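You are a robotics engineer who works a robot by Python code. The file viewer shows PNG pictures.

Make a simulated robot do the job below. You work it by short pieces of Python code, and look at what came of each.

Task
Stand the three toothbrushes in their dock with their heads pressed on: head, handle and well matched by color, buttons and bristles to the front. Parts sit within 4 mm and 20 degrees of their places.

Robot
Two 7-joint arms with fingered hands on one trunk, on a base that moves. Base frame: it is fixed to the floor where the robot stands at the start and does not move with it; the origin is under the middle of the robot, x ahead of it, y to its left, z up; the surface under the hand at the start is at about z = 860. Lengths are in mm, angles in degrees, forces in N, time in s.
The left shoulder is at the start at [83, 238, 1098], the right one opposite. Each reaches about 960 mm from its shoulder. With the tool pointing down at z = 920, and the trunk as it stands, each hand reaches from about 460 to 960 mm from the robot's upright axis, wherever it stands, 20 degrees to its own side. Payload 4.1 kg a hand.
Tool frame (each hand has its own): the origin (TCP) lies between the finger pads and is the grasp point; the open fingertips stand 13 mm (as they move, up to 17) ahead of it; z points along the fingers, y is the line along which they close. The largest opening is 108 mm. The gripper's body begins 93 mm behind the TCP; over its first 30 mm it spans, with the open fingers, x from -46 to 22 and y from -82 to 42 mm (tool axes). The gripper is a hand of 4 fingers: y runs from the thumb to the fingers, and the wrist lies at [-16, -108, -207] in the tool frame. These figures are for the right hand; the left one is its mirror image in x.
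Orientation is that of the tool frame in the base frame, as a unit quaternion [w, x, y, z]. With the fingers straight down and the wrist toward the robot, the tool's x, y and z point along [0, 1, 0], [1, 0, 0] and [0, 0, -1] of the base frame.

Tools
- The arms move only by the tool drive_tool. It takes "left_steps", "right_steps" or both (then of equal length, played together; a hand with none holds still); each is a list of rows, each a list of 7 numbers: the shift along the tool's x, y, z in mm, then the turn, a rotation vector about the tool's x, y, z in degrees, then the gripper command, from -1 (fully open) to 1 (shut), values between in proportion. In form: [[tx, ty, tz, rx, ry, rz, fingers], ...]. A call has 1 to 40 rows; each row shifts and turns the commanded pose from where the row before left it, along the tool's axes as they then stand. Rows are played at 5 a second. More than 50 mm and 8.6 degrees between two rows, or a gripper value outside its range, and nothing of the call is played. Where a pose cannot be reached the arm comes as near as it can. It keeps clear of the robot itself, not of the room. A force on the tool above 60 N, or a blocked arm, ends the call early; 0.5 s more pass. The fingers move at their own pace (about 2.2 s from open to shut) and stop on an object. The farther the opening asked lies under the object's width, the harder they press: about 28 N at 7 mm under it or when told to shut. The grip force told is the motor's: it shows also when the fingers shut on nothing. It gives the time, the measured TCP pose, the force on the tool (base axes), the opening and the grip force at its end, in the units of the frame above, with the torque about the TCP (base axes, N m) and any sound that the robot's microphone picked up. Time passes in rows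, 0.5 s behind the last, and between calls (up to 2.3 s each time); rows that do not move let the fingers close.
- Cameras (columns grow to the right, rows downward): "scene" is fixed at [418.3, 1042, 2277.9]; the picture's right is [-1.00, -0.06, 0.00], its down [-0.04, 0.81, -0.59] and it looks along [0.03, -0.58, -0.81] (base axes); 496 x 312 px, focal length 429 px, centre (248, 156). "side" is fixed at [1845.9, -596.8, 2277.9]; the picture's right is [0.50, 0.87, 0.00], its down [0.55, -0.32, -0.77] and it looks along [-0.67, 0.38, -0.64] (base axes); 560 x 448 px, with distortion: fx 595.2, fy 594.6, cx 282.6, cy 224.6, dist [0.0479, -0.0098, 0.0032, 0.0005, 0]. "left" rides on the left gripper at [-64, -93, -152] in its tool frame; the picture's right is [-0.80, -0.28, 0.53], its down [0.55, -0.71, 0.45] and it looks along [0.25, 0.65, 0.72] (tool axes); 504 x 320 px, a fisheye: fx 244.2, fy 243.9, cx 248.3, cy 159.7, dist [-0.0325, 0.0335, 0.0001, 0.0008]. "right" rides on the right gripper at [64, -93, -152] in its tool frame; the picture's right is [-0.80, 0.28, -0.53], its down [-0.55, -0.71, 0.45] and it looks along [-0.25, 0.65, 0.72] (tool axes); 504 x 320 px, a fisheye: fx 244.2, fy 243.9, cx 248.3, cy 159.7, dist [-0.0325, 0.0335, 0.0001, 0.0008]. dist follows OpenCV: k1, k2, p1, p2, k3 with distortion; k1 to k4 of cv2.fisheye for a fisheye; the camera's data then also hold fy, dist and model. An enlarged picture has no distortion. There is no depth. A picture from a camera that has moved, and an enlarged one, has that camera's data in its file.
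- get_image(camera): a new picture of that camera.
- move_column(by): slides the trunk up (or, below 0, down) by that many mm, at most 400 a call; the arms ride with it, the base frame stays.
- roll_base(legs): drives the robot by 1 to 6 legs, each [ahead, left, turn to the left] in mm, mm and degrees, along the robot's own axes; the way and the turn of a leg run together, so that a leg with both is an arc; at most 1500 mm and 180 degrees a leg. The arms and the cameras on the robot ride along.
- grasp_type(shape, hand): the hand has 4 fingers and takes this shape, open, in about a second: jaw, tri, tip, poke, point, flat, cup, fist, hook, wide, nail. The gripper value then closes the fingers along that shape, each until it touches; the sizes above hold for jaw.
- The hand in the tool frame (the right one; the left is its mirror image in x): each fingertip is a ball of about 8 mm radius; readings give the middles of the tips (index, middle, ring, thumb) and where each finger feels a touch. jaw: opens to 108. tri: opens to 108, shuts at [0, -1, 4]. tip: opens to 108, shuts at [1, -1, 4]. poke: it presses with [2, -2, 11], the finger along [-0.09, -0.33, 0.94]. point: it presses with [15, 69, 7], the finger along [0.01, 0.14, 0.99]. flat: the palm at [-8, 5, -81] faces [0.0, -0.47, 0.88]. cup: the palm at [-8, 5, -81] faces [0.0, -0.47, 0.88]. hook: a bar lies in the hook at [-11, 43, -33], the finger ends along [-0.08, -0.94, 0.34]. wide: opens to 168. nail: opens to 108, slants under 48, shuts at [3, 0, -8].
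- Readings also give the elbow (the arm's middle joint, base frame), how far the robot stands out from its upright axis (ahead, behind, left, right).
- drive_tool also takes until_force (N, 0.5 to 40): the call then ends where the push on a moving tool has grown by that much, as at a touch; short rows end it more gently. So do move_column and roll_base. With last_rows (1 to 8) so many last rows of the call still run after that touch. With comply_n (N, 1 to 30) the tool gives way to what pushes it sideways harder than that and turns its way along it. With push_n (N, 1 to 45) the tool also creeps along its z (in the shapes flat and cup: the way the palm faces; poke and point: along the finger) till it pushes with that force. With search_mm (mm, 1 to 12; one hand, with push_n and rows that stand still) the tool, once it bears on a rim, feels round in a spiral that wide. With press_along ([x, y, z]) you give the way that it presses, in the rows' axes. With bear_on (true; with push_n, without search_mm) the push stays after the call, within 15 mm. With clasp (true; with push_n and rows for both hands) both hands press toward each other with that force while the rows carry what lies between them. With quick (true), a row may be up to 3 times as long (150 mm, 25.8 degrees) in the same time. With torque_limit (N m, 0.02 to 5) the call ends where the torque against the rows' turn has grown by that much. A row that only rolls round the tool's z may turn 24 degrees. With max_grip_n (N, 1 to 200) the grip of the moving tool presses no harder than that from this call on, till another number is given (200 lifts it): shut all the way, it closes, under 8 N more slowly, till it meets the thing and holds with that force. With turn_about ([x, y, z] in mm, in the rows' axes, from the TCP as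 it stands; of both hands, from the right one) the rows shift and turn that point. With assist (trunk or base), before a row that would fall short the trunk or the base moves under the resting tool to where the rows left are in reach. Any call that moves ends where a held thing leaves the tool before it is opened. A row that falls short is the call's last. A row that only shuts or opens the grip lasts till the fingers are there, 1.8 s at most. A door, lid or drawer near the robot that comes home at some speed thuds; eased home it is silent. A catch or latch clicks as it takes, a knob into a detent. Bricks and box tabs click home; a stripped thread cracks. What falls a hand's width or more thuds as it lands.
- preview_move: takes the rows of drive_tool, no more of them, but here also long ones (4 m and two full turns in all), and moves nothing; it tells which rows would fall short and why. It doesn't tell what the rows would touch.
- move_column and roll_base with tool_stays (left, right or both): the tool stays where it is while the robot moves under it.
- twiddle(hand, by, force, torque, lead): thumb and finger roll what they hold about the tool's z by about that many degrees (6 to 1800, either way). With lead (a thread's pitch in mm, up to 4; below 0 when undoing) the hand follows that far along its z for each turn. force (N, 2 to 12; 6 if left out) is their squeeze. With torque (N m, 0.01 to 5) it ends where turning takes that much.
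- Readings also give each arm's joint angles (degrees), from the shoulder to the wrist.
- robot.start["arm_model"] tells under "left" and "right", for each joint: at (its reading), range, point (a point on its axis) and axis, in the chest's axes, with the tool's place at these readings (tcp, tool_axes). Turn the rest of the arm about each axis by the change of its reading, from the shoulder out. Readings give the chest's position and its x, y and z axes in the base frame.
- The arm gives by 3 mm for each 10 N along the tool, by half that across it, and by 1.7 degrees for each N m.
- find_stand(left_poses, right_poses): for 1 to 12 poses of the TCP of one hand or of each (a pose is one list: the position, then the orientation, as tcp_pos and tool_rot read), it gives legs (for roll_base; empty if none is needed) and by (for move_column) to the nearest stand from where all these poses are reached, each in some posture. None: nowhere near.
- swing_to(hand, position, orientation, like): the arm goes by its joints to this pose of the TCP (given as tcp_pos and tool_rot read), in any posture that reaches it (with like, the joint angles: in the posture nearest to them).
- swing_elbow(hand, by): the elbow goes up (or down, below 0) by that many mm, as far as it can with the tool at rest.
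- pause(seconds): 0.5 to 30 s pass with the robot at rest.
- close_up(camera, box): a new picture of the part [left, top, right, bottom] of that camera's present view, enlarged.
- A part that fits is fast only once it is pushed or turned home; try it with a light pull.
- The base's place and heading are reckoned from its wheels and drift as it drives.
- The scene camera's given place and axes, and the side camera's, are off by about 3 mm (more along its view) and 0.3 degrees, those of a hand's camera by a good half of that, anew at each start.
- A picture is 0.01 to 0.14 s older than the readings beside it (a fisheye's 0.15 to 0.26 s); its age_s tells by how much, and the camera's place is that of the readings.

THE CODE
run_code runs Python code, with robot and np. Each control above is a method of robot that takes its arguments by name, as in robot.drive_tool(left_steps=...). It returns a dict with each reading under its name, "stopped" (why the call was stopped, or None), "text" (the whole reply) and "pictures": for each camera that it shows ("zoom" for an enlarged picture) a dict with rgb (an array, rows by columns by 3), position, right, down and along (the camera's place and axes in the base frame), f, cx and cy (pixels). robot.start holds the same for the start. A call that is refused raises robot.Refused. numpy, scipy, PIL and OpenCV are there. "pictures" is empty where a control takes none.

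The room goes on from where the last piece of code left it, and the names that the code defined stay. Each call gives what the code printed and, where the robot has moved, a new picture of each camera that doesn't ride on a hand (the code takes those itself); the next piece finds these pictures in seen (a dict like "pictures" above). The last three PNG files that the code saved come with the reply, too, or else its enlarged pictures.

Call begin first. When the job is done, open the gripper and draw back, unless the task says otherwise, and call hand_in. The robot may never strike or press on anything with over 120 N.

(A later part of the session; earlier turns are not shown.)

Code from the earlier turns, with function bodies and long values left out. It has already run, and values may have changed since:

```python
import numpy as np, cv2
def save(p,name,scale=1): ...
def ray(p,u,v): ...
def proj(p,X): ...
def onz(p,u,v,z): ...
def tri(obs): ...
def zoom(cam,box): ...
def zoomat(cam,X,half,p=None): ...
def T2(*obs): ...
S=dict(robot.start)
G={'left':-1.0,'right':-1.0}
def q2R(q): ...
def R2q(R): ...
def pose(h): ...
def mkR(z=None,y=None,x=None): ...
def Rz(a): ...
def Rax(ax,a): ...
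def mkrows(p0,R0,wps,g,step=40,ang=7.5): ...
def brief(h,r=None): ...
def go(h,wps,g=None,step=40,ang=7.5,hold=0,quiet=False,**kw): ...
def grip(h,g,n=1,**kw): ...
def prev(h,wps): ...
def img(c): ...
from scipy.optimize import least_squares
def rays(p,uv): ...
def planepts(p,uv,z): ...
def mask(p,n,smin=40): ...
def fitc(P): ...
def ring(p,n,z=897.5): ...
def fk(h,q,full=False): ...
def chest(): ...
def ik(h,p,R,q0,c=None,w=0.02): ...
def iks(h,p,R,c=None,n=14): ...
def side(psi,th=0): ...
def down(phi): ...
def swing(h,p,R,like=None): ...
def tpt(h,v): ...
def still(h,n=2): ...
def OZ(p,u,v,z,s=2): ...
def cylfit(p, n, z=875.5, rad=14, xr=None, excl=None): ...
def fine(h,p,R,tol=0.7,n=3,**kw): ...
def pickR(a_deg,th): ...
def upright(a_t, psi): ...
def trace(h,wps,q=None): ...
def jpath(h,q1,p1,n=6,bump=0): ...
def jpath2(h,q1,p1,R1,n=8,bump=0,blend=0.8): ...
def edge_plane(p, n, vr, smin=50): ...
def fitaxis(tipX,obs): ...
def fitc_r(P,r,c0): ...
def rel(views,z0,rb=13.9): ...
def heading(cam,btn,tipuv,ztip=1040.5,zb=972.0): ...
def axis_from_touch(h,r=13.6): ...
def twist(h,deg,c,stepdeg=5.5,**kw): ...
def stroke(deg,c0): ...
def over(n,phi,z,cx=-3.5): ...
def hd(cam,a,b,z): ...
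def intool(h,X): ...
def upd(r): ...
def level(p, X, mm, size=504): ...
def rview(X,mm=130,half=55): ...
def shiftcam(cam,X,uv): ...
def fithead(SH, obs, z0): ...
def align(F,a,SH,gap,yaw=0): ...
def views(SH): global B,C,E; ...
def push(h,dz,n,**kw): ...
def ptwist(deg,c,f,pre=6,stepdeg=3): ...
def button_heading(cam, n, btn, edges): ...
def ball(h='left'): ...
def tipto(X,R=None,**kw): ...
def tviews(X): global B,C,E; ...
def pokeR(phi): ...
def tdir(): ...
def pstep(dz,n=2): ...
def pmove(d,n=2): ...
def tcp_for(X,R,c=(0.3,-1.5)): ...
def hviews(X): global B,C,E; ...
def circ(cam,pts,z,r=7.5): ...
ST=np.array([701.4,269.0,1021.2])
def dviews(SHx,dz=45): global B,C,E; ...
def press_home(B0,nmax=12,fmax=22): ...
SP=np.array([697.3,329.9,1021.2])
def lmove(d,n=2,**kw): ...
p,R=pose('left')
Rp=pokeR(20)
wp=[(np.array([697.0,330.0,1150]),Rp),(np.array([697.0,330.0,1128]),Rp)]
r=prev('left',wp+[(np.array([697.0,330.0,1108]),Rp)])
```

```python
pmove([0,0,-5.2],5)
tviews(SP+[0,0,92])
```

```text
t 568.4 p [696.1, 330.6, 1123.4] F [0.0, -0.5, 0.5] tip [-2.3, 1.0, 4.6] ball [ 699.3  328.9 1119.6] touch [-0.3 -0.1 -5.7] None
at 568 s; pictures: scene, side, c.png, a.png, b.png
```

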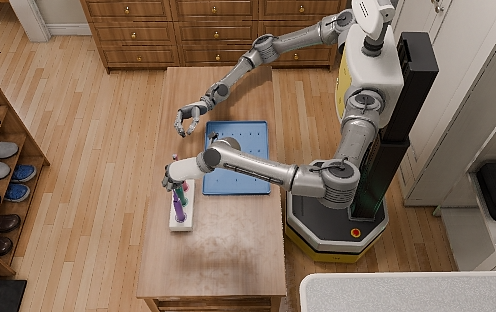

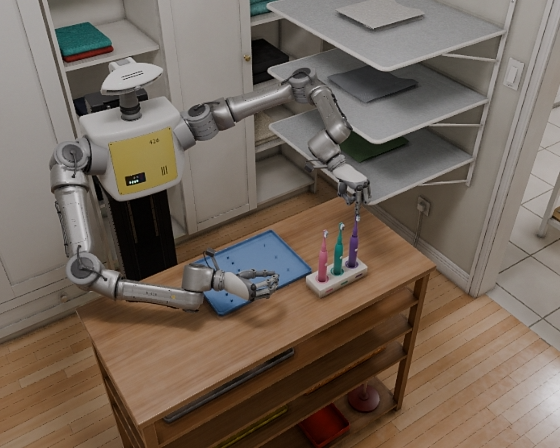

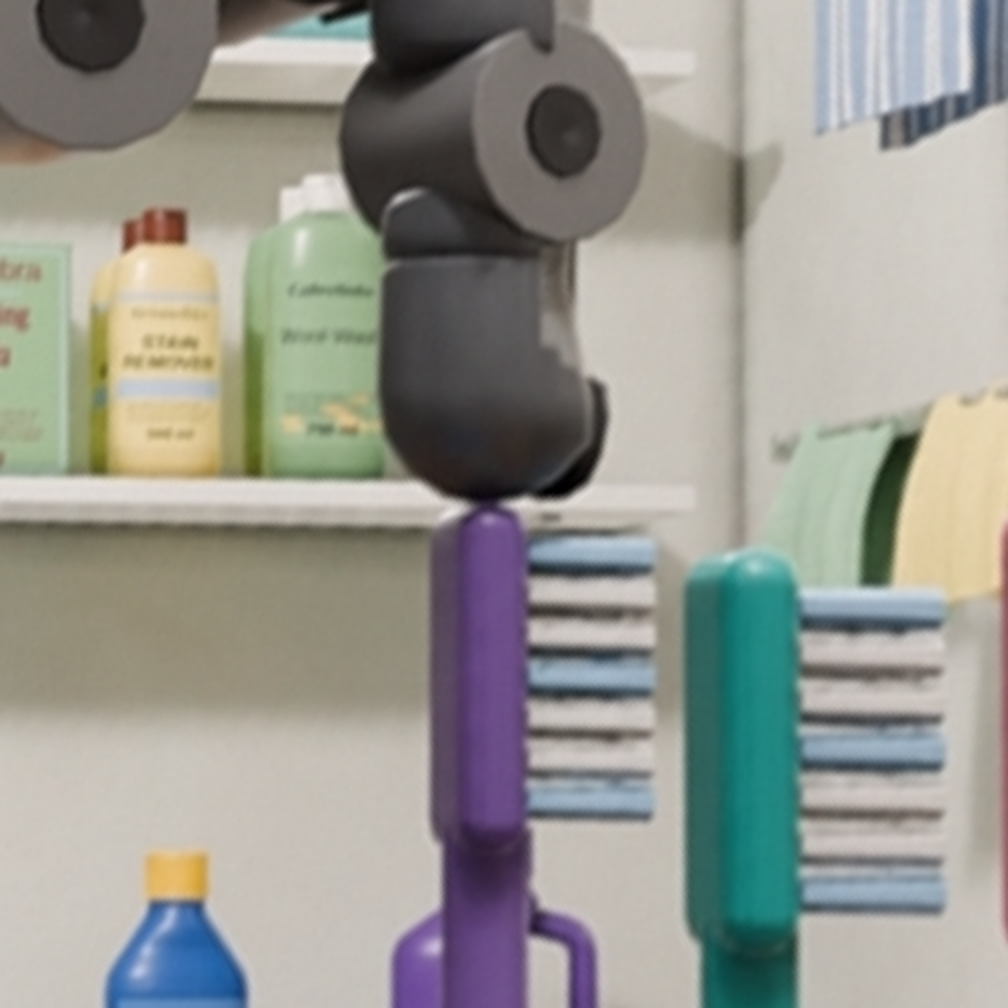

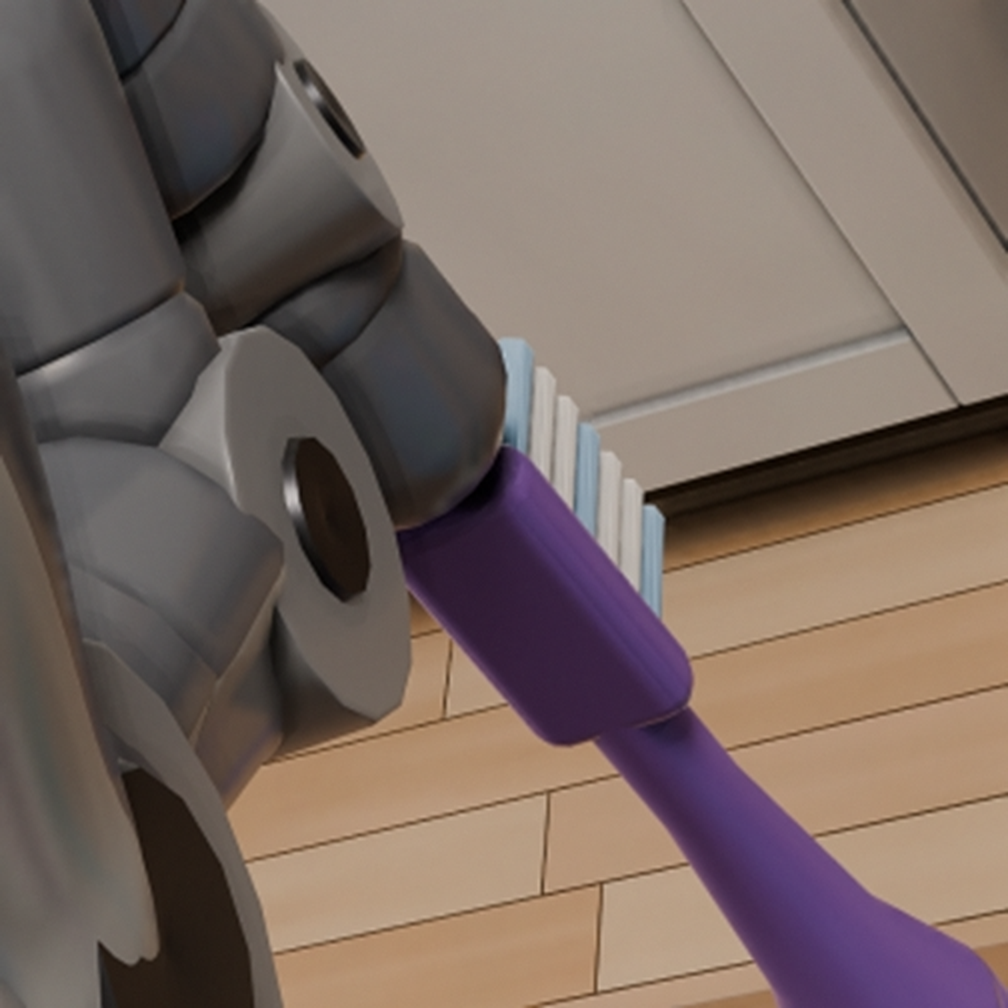

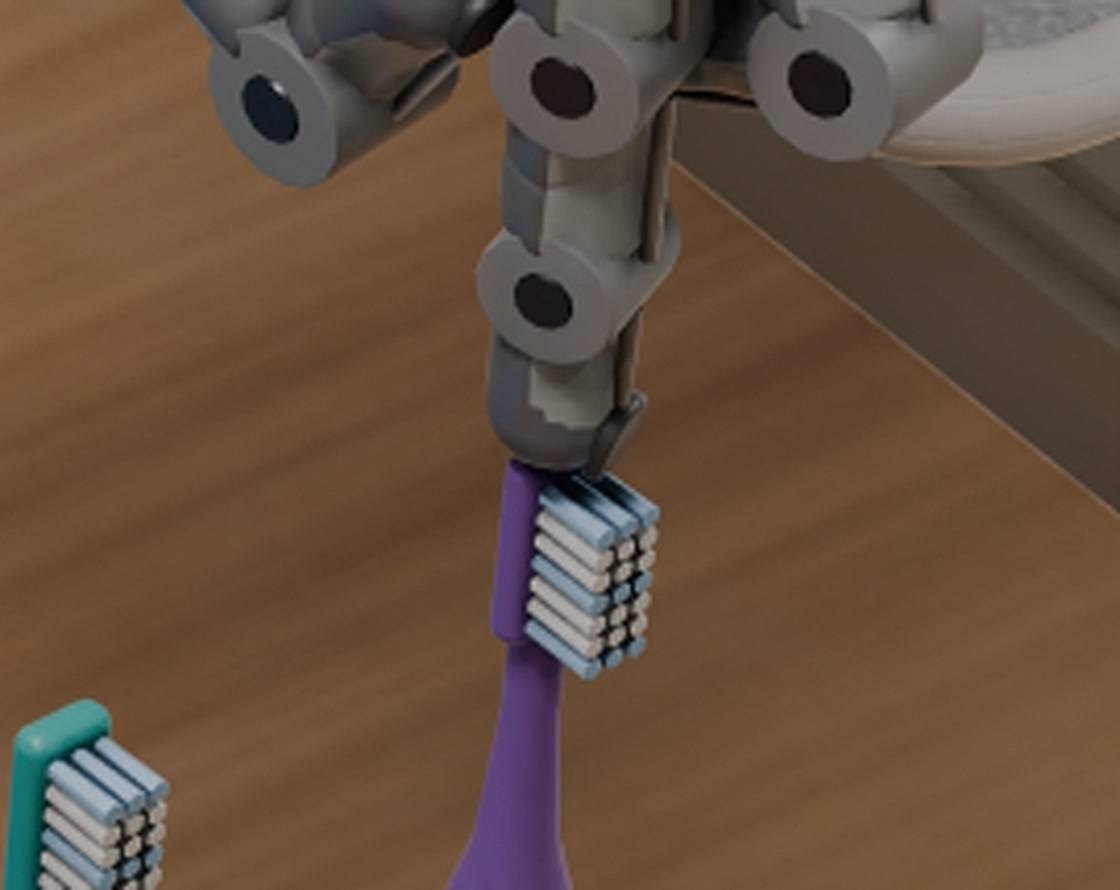

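```python
print(press_home(ball()[:2]+[-0.5,0.0],nmax=14))
dviews(SP,35)
```

```text
t 569.0 p [695.6, 330.7, 1121.2] F [0.5, 0.5, 1.6] tip [-2.0, -1.0, 3.2] ball [ 696.5  328.6 1118.1] touch [-0.   0.3 -5.1] None
t 569.9 p [697.8, 331.6, 1122.3] F [-0.4, -0.3, 4.9] tip [-1.7, 2.1, 4.2] ball [ 701.6  330.8 1119.2] touch [-0.6 -0.3 -4.8] None
t 570.5 p [695.2, 331.0, 1120.7] F [0.0, -1.2, 5.8] tip [-2.8, 0.1, 3.0] ball [ 697.2  328.5 1118.2] touch [-0.4  0.2 -6.3] None
t 571.1 p [695.0, 330.5, 1120.6] F [0.4, 0.6, 7.4] tip [-2.0, 1.1, 4.7] ball [ 698.2  329.1 1116.8] touch [-0.7 -0.5 -3.3] None
t 571.8 p [695.2, 330.2, 1119.7] F [1.2, -0.6, 8.7] tip [-1.7, 1.5, 2.8] ball [ 698.   329.2 1117.7] touch [-0.5 -0.5 -5.4] None
t 572.4 p [695.1, 330.6, 1119.2] F [0.1, 0.9, 11.1] tip [-1.7, -0.7, 3.0] ball [ 696.1  328.8 1116.3] touch [ 0.6 -0.3 -4.9] None
SOUND ['heard: snap']
t 573.1 p [696.6, 330.5, 1115.3] F [1.0, -0.1, 7.7] tip [-1.7, -0.7, 3.0] ball [ 697.6  328.7 1112.4] touch [ 0.6  0.1 -5.6] None
t 574.0 p [696.8, 328.2, 1114.9] F [-0.2, -0.1, 8.3] tip [-1.7, -0.7, 3.0] ball [ 697.8  326.4 1112. ] touch [ 2.   0.1 -5.3] None
True
at 574 s; pictures: scene, side, c.png, a.png, b.png
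```

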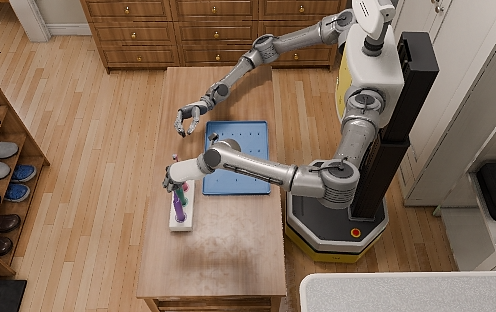

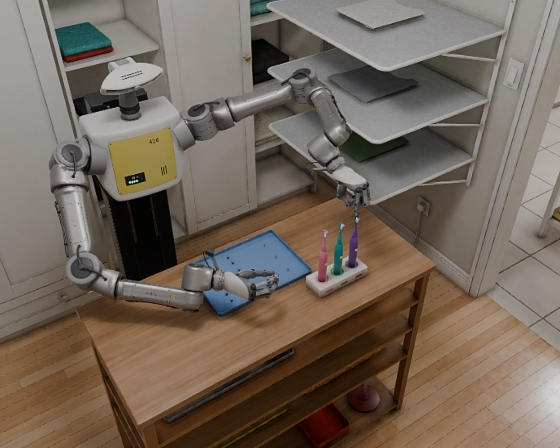

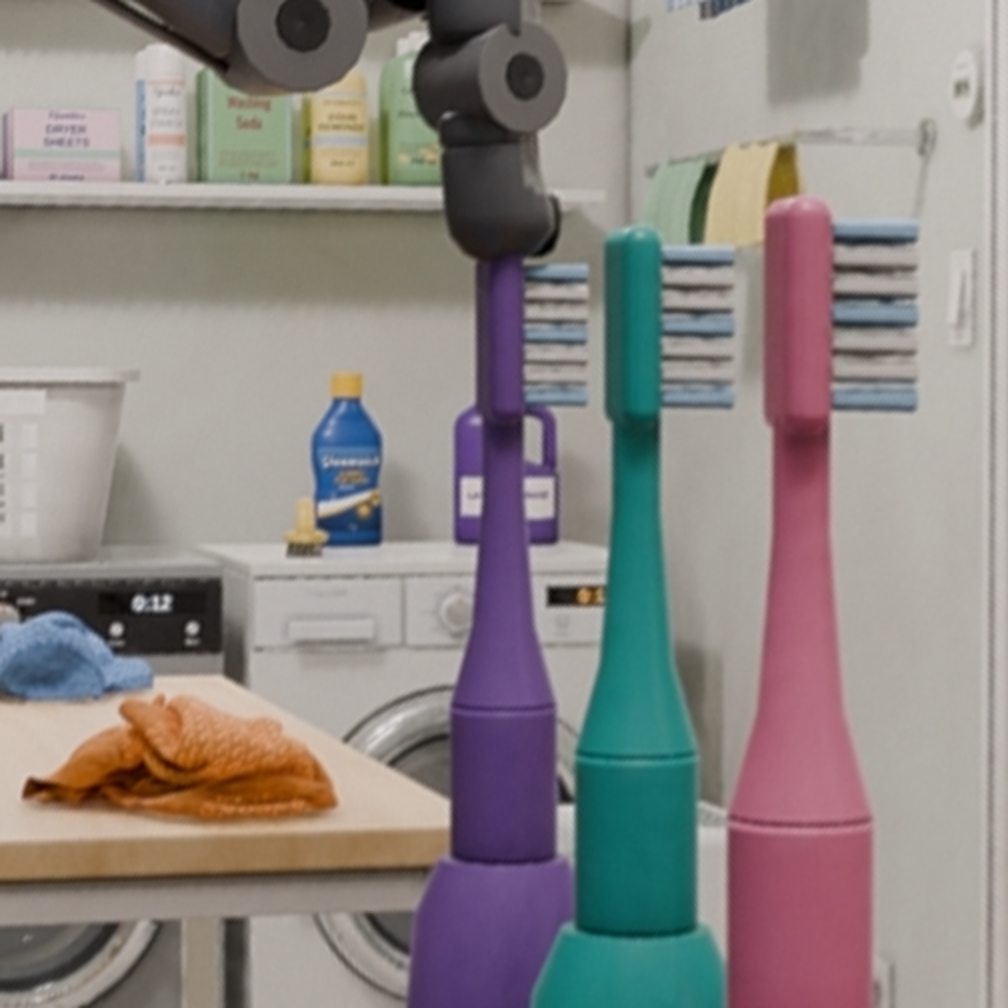

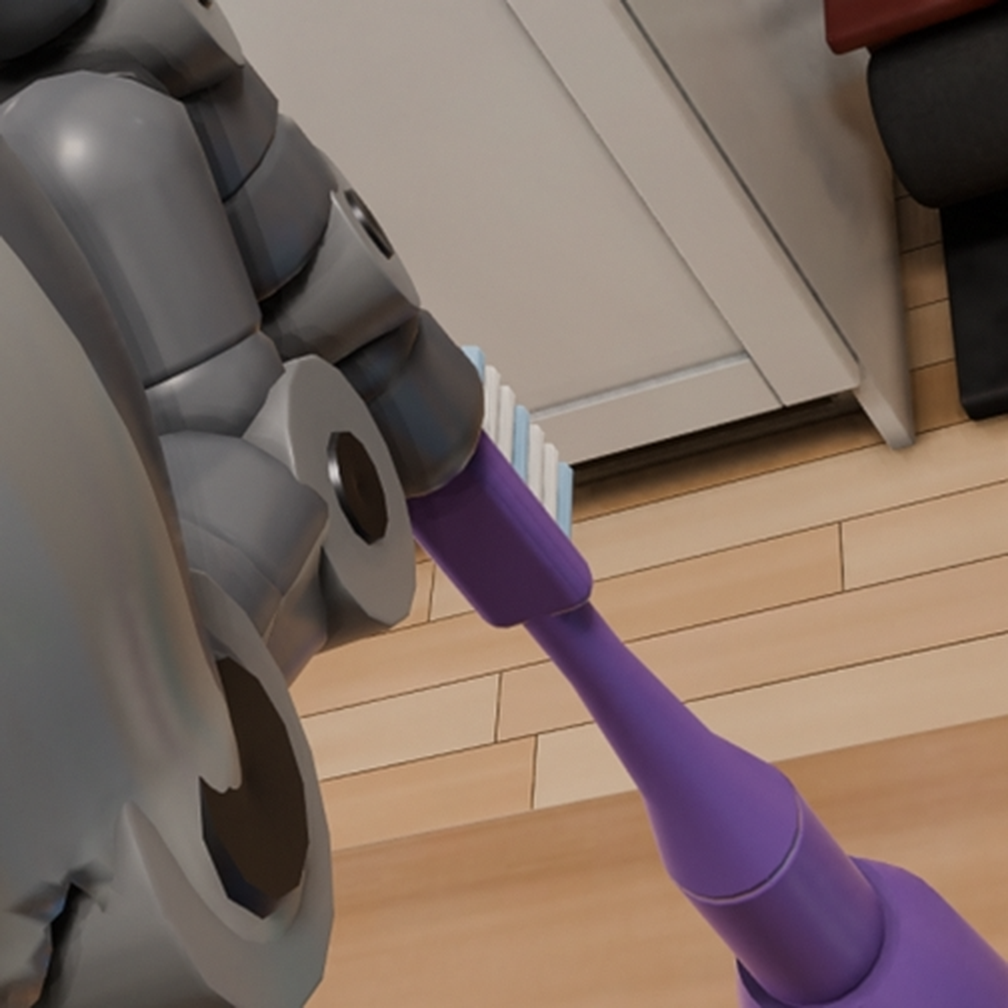

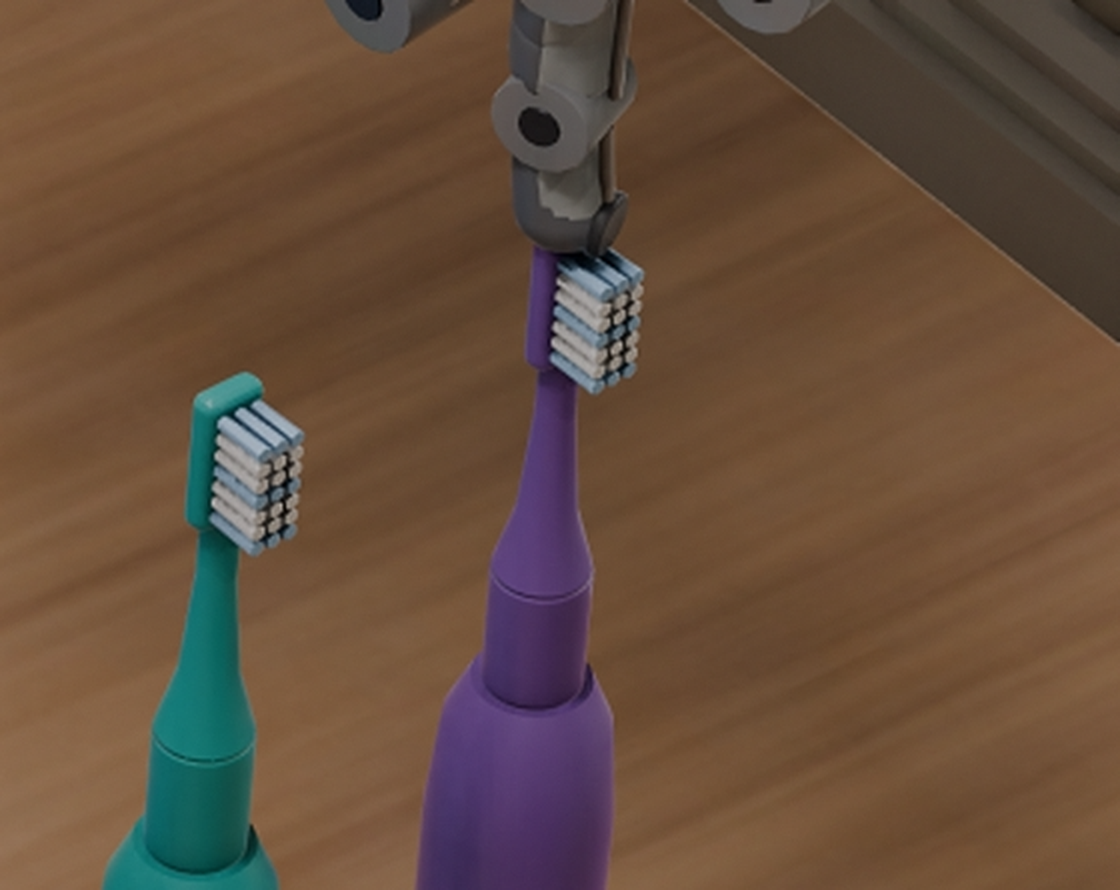

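```python
pmove([0,0,8],4)
p,R=pose('left')
go('left',[(p+[0,0,50],R)],step=15)
go('left',[(np.array([560,270,1170]),down(20)),(np.array([500,220,1120]),down(15))],step=25,ang=5)
upd(robot.grasp_type(shape='jaw',hand='left')); G['left']=-1
print(S['left_elbow'],S['left_gripper_width'])
upd(robot.pause(seconds=2))
E=rview(ST+[0,0,-25],mm=290,half=115); save(E,'c.png',2)
C=zoomat('side',ST+[0,0,-25],52); save(C,'b.png',2)
D=zoomat('scene',ST+[0,0,-30],62); save(D,'a.png',2)
```

```text
t 575.3 p [698.0, 330.0, 1118.2] F [0.9, -0.1, 0.6] tip [-2.4, 2.1, 3.5] ball [ 701.8  328.5 1115.8] touch None None
left t 576.6 p [ 698.6  332.3 1169.3] z [0.341, 0.026, -0.94] y [0.882, 0.337, 0.329] F [0.4, 0.3, -0.7] T [0.03, 0.02, -0.03] w 0.0 gf 0.0 stop None
left t 579.4 p [ 498.5  219.  1118.8] z [0.004, 0.002, -1.0] y [0.965, 0.261, 0.004] F [0.4, 0.6, -0.5] T [0.02, -0.02, 0.02] w 0.0 gf 0.0 stop None
[146.2, 437.1, 1340.2] 103.8
at 582 s; pictures: scene, side, c.png, b.png, a.png
```

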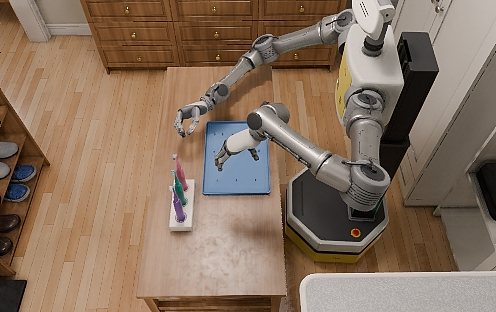

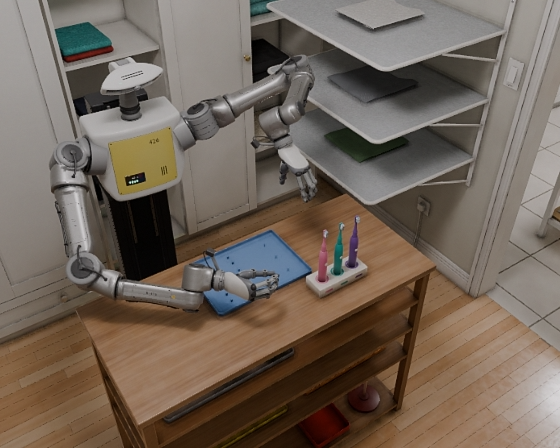

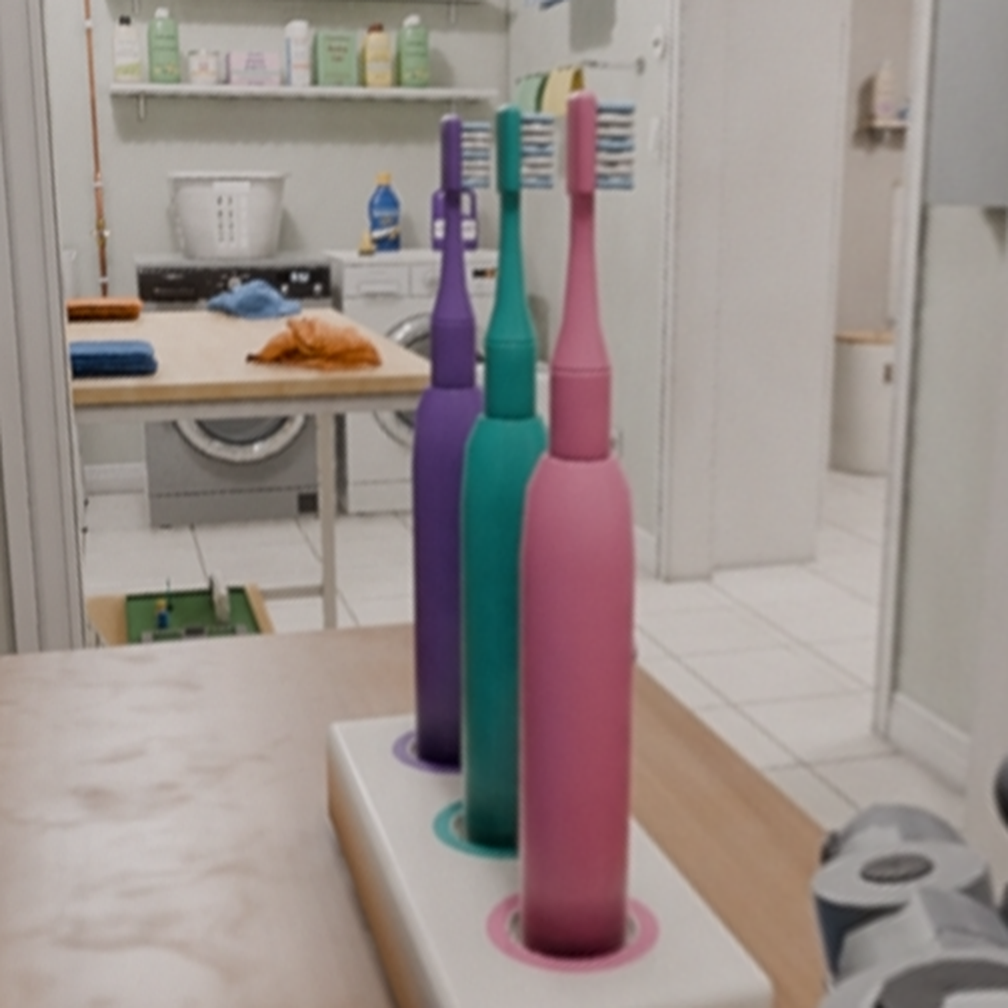

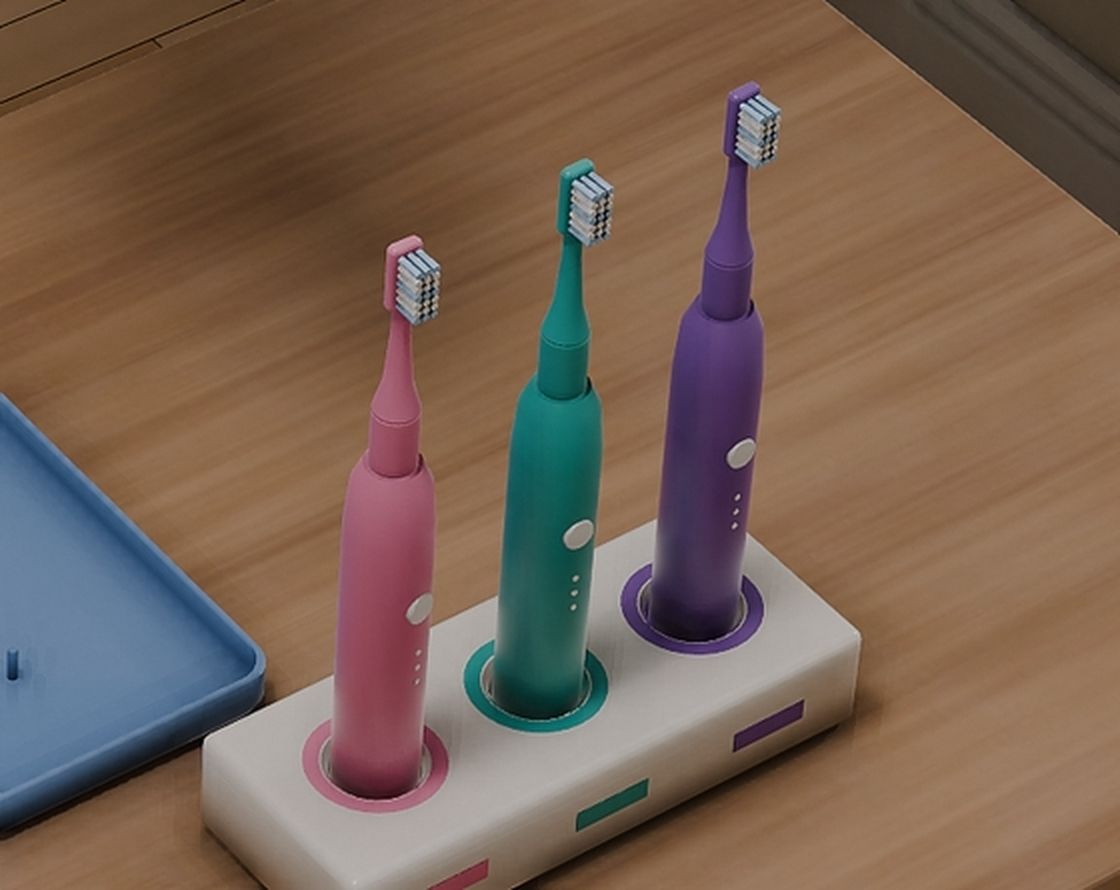

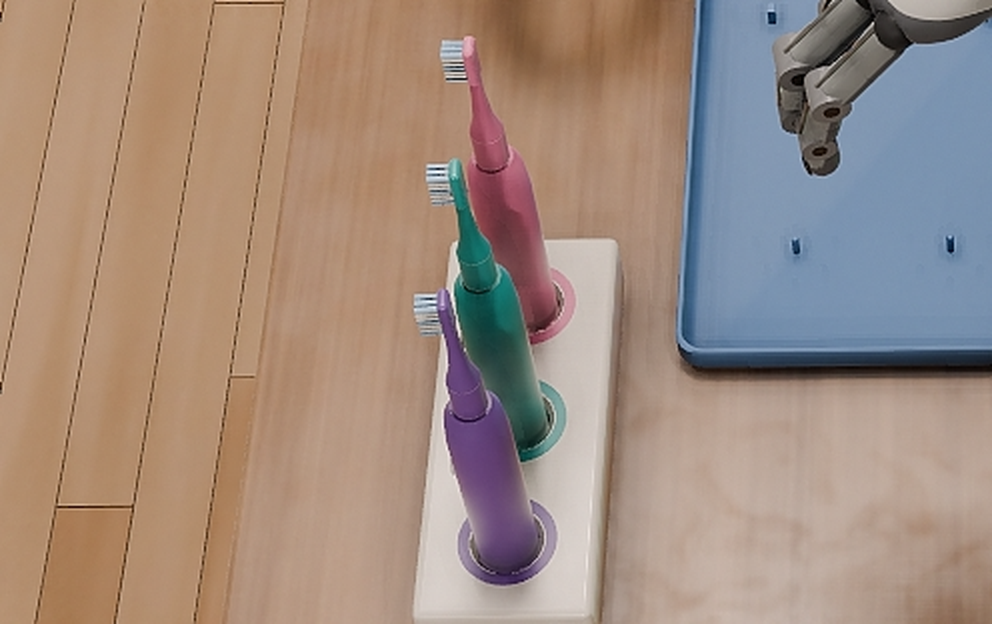

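```python
print('dock front edge heading', hd(C,(432,889),(803,700),885), hd(C,(577,815),(803,700),885))
rows={'pink':dict(ring=[(303,760),(448,763),(376,811),(330,800),(425,798)],top=(404,243),sh=(394,459),btn=(420,609)),
      'teal':dict(ring=[(464,681),(608,684),(536,732),(490,720),(585,719)],top=(577,166),sh=(563,382),btn=(579,535)),
      'purple':dict(ring=[(621,603),(764,606),(692,654),(646,642),(742,641)],top=(743,89),sh=(726,303),btn=(741,454))}
for k,v in rows.items():
    X=np.array([OZ(C,u,w,897.5) for u,w in v['ring']])[:,:2]
    s=least_squares(lambda c:np.linalg.norm(X-c[:2],axis=1)-c[2],[*X.mean(0)-[8,0],20])
    print(k,'well',np.round(s.x,1),'shoulder',OZ(C,*v['sh'],1021.2)[:2],'top',OZ(C,*v['top'],1104.5)[:2],'button',heading(C,v['btn'],v['sh'],ztip=1021.2))
print('bristles (scene)',hd(D,(463,42),(442,41),1101),hd(D,(449,165),(427,164),1101),hd(D,(437,295),(415,294),1101))
L=zoomat('left',[680,269,900],70); save(L,'a.png',2)
```

```text
dock front edge heading (94.3, 145.4) (94.2, 89.7)
pink well [704.5 205.7  22.2] shoulder [704.5 206.3] top [704.3 205.4] button (10.3, np.float64(971.1))
teal well [700.3 267.4  22.3] shoulder [700.8 268.5] top [700.2 267.6] button (-1.2, np.float64(971.0))
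purple well [696.  329.3  22.4] shoulder [695.3 331.4] top [694.9 329.9] button (0.4, np.float64(971.1))
bristles (scene) (-0.2, 9.0) (0.0, 9.2) (0.1, 8.9)
at 582 s; pictures: a.png
```

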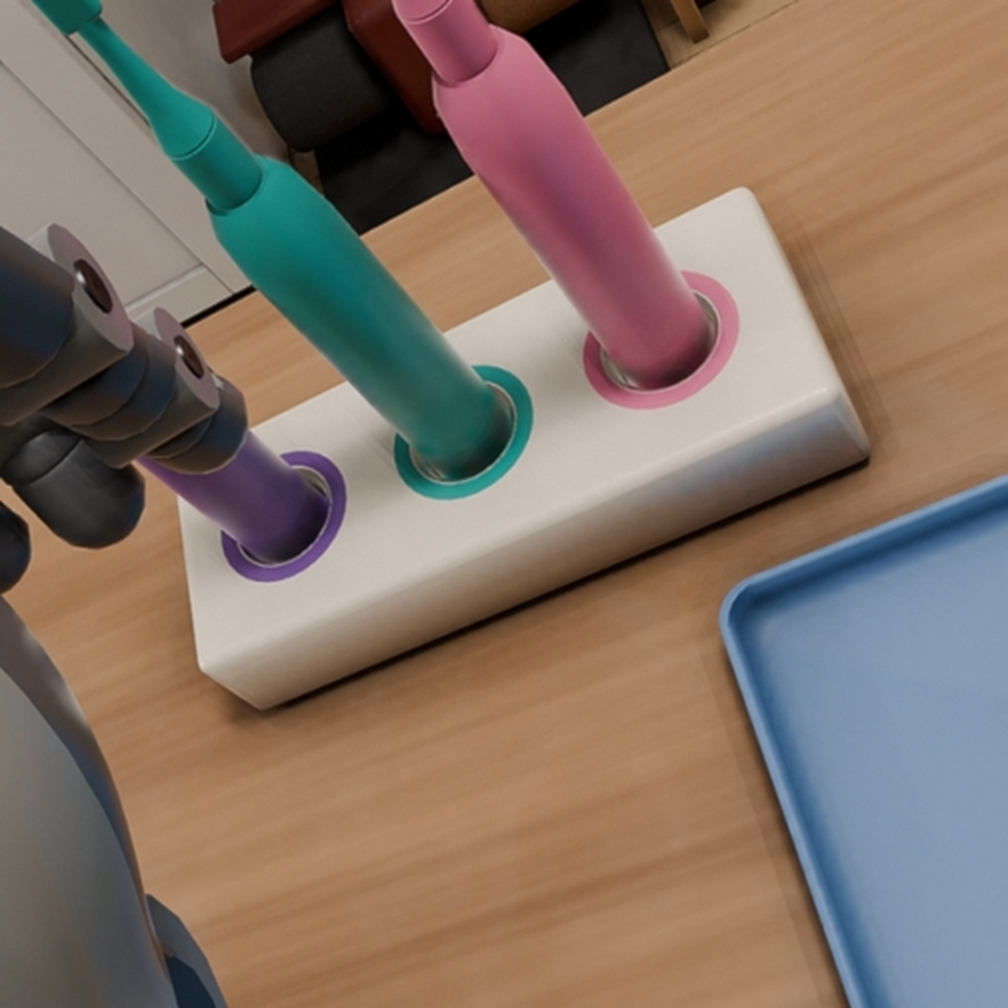

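```python
p,R=pose('right')
wp=[(p+[0,-40,40],R),(np.array([725,-120,1080]),R)]
r=prev('right',wp); print(r['text'][:200])
if 'every row' in r['text']:
    go('right',wp,step=15,until_force=8)
grip('right',-1,2)
print(S['right_elbow'],S['left_elbow'])
upd(robot.pause(seconds=3)); brief('left'); brief('right')
C=zoomat('side',ST+[0,0,-25],52); save(C,'b.png',2)
```

```text
every row is in reach
right fingertips at the last pose, as now bent (base frame): [[735.0, -116.0, 1087.0], [735.0, -118.0, 1069.0], [736.0, -124.0, 1053.0], [714.0, -118.0, 1080.0]]
right t 589.8 p [ 725.5 -120.4 1078.2] z [0.001, 0.993, -0.119] y [1.0, -0.001, 0.005] F [-0.7, -0.2, 0.3] T [-0.01, -0.01, 0.0] w 6.9 gf 0.1 stop None
right t 592.2 p [ 725.5 -120.3 1078.2] z [0.001, 0.993, -0.119] y [1.0, -0.001, 0.005] F [0.4, 0.2, -0.1] T [0.01, 0.03, -0.02] w 105.3 gf 0.0 stop None
[390.5, -570.1, 1044.5] [146.2, 437.1, 1340.2]
left t 595.2 p [ 498.6  218.9 1119. ] z [0.004, 0.002, -1.0] y [0.965, 0.261, 0.004] F [-0.5, -0.9, -0.4] T [0.0, -0.03, -0.03] w 105.9 gf 0.1 stop None
right t 595.2 p [ 725.5 -120.3 1078.2] z [0.001, 0.993, -0.119] y [1.0, -0.001, 0.005] F [-0.8, 0.0, -0.4] T [-0.03, -0.01, 0.01] w 105.3 gf 0.0 stop None
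at 595 s; pictures: scene, side, b.png
```

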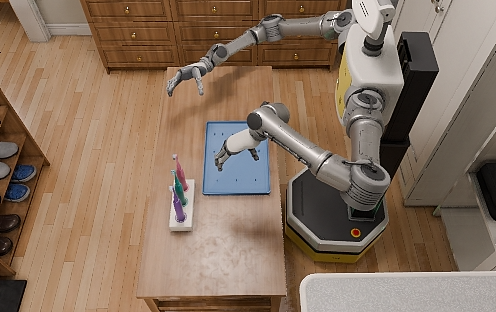

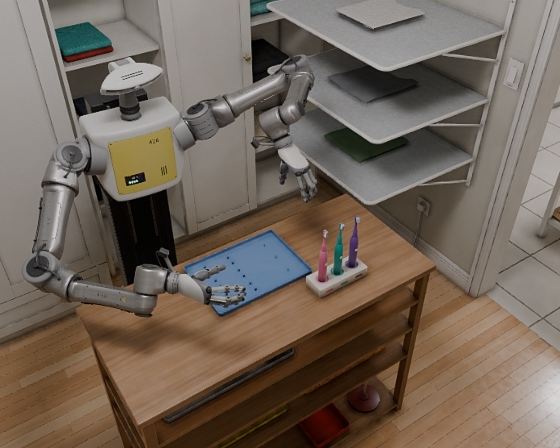

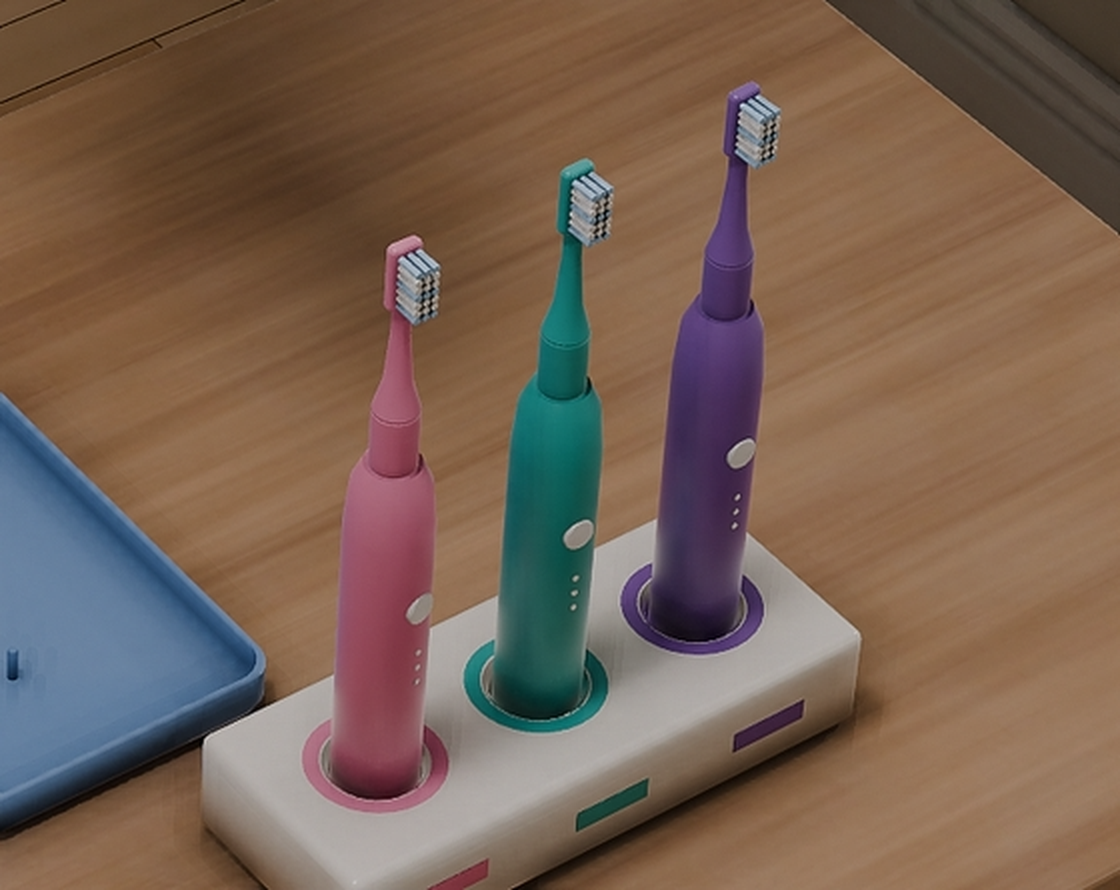

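Request:
hand_in()

```text
Handed in.
```

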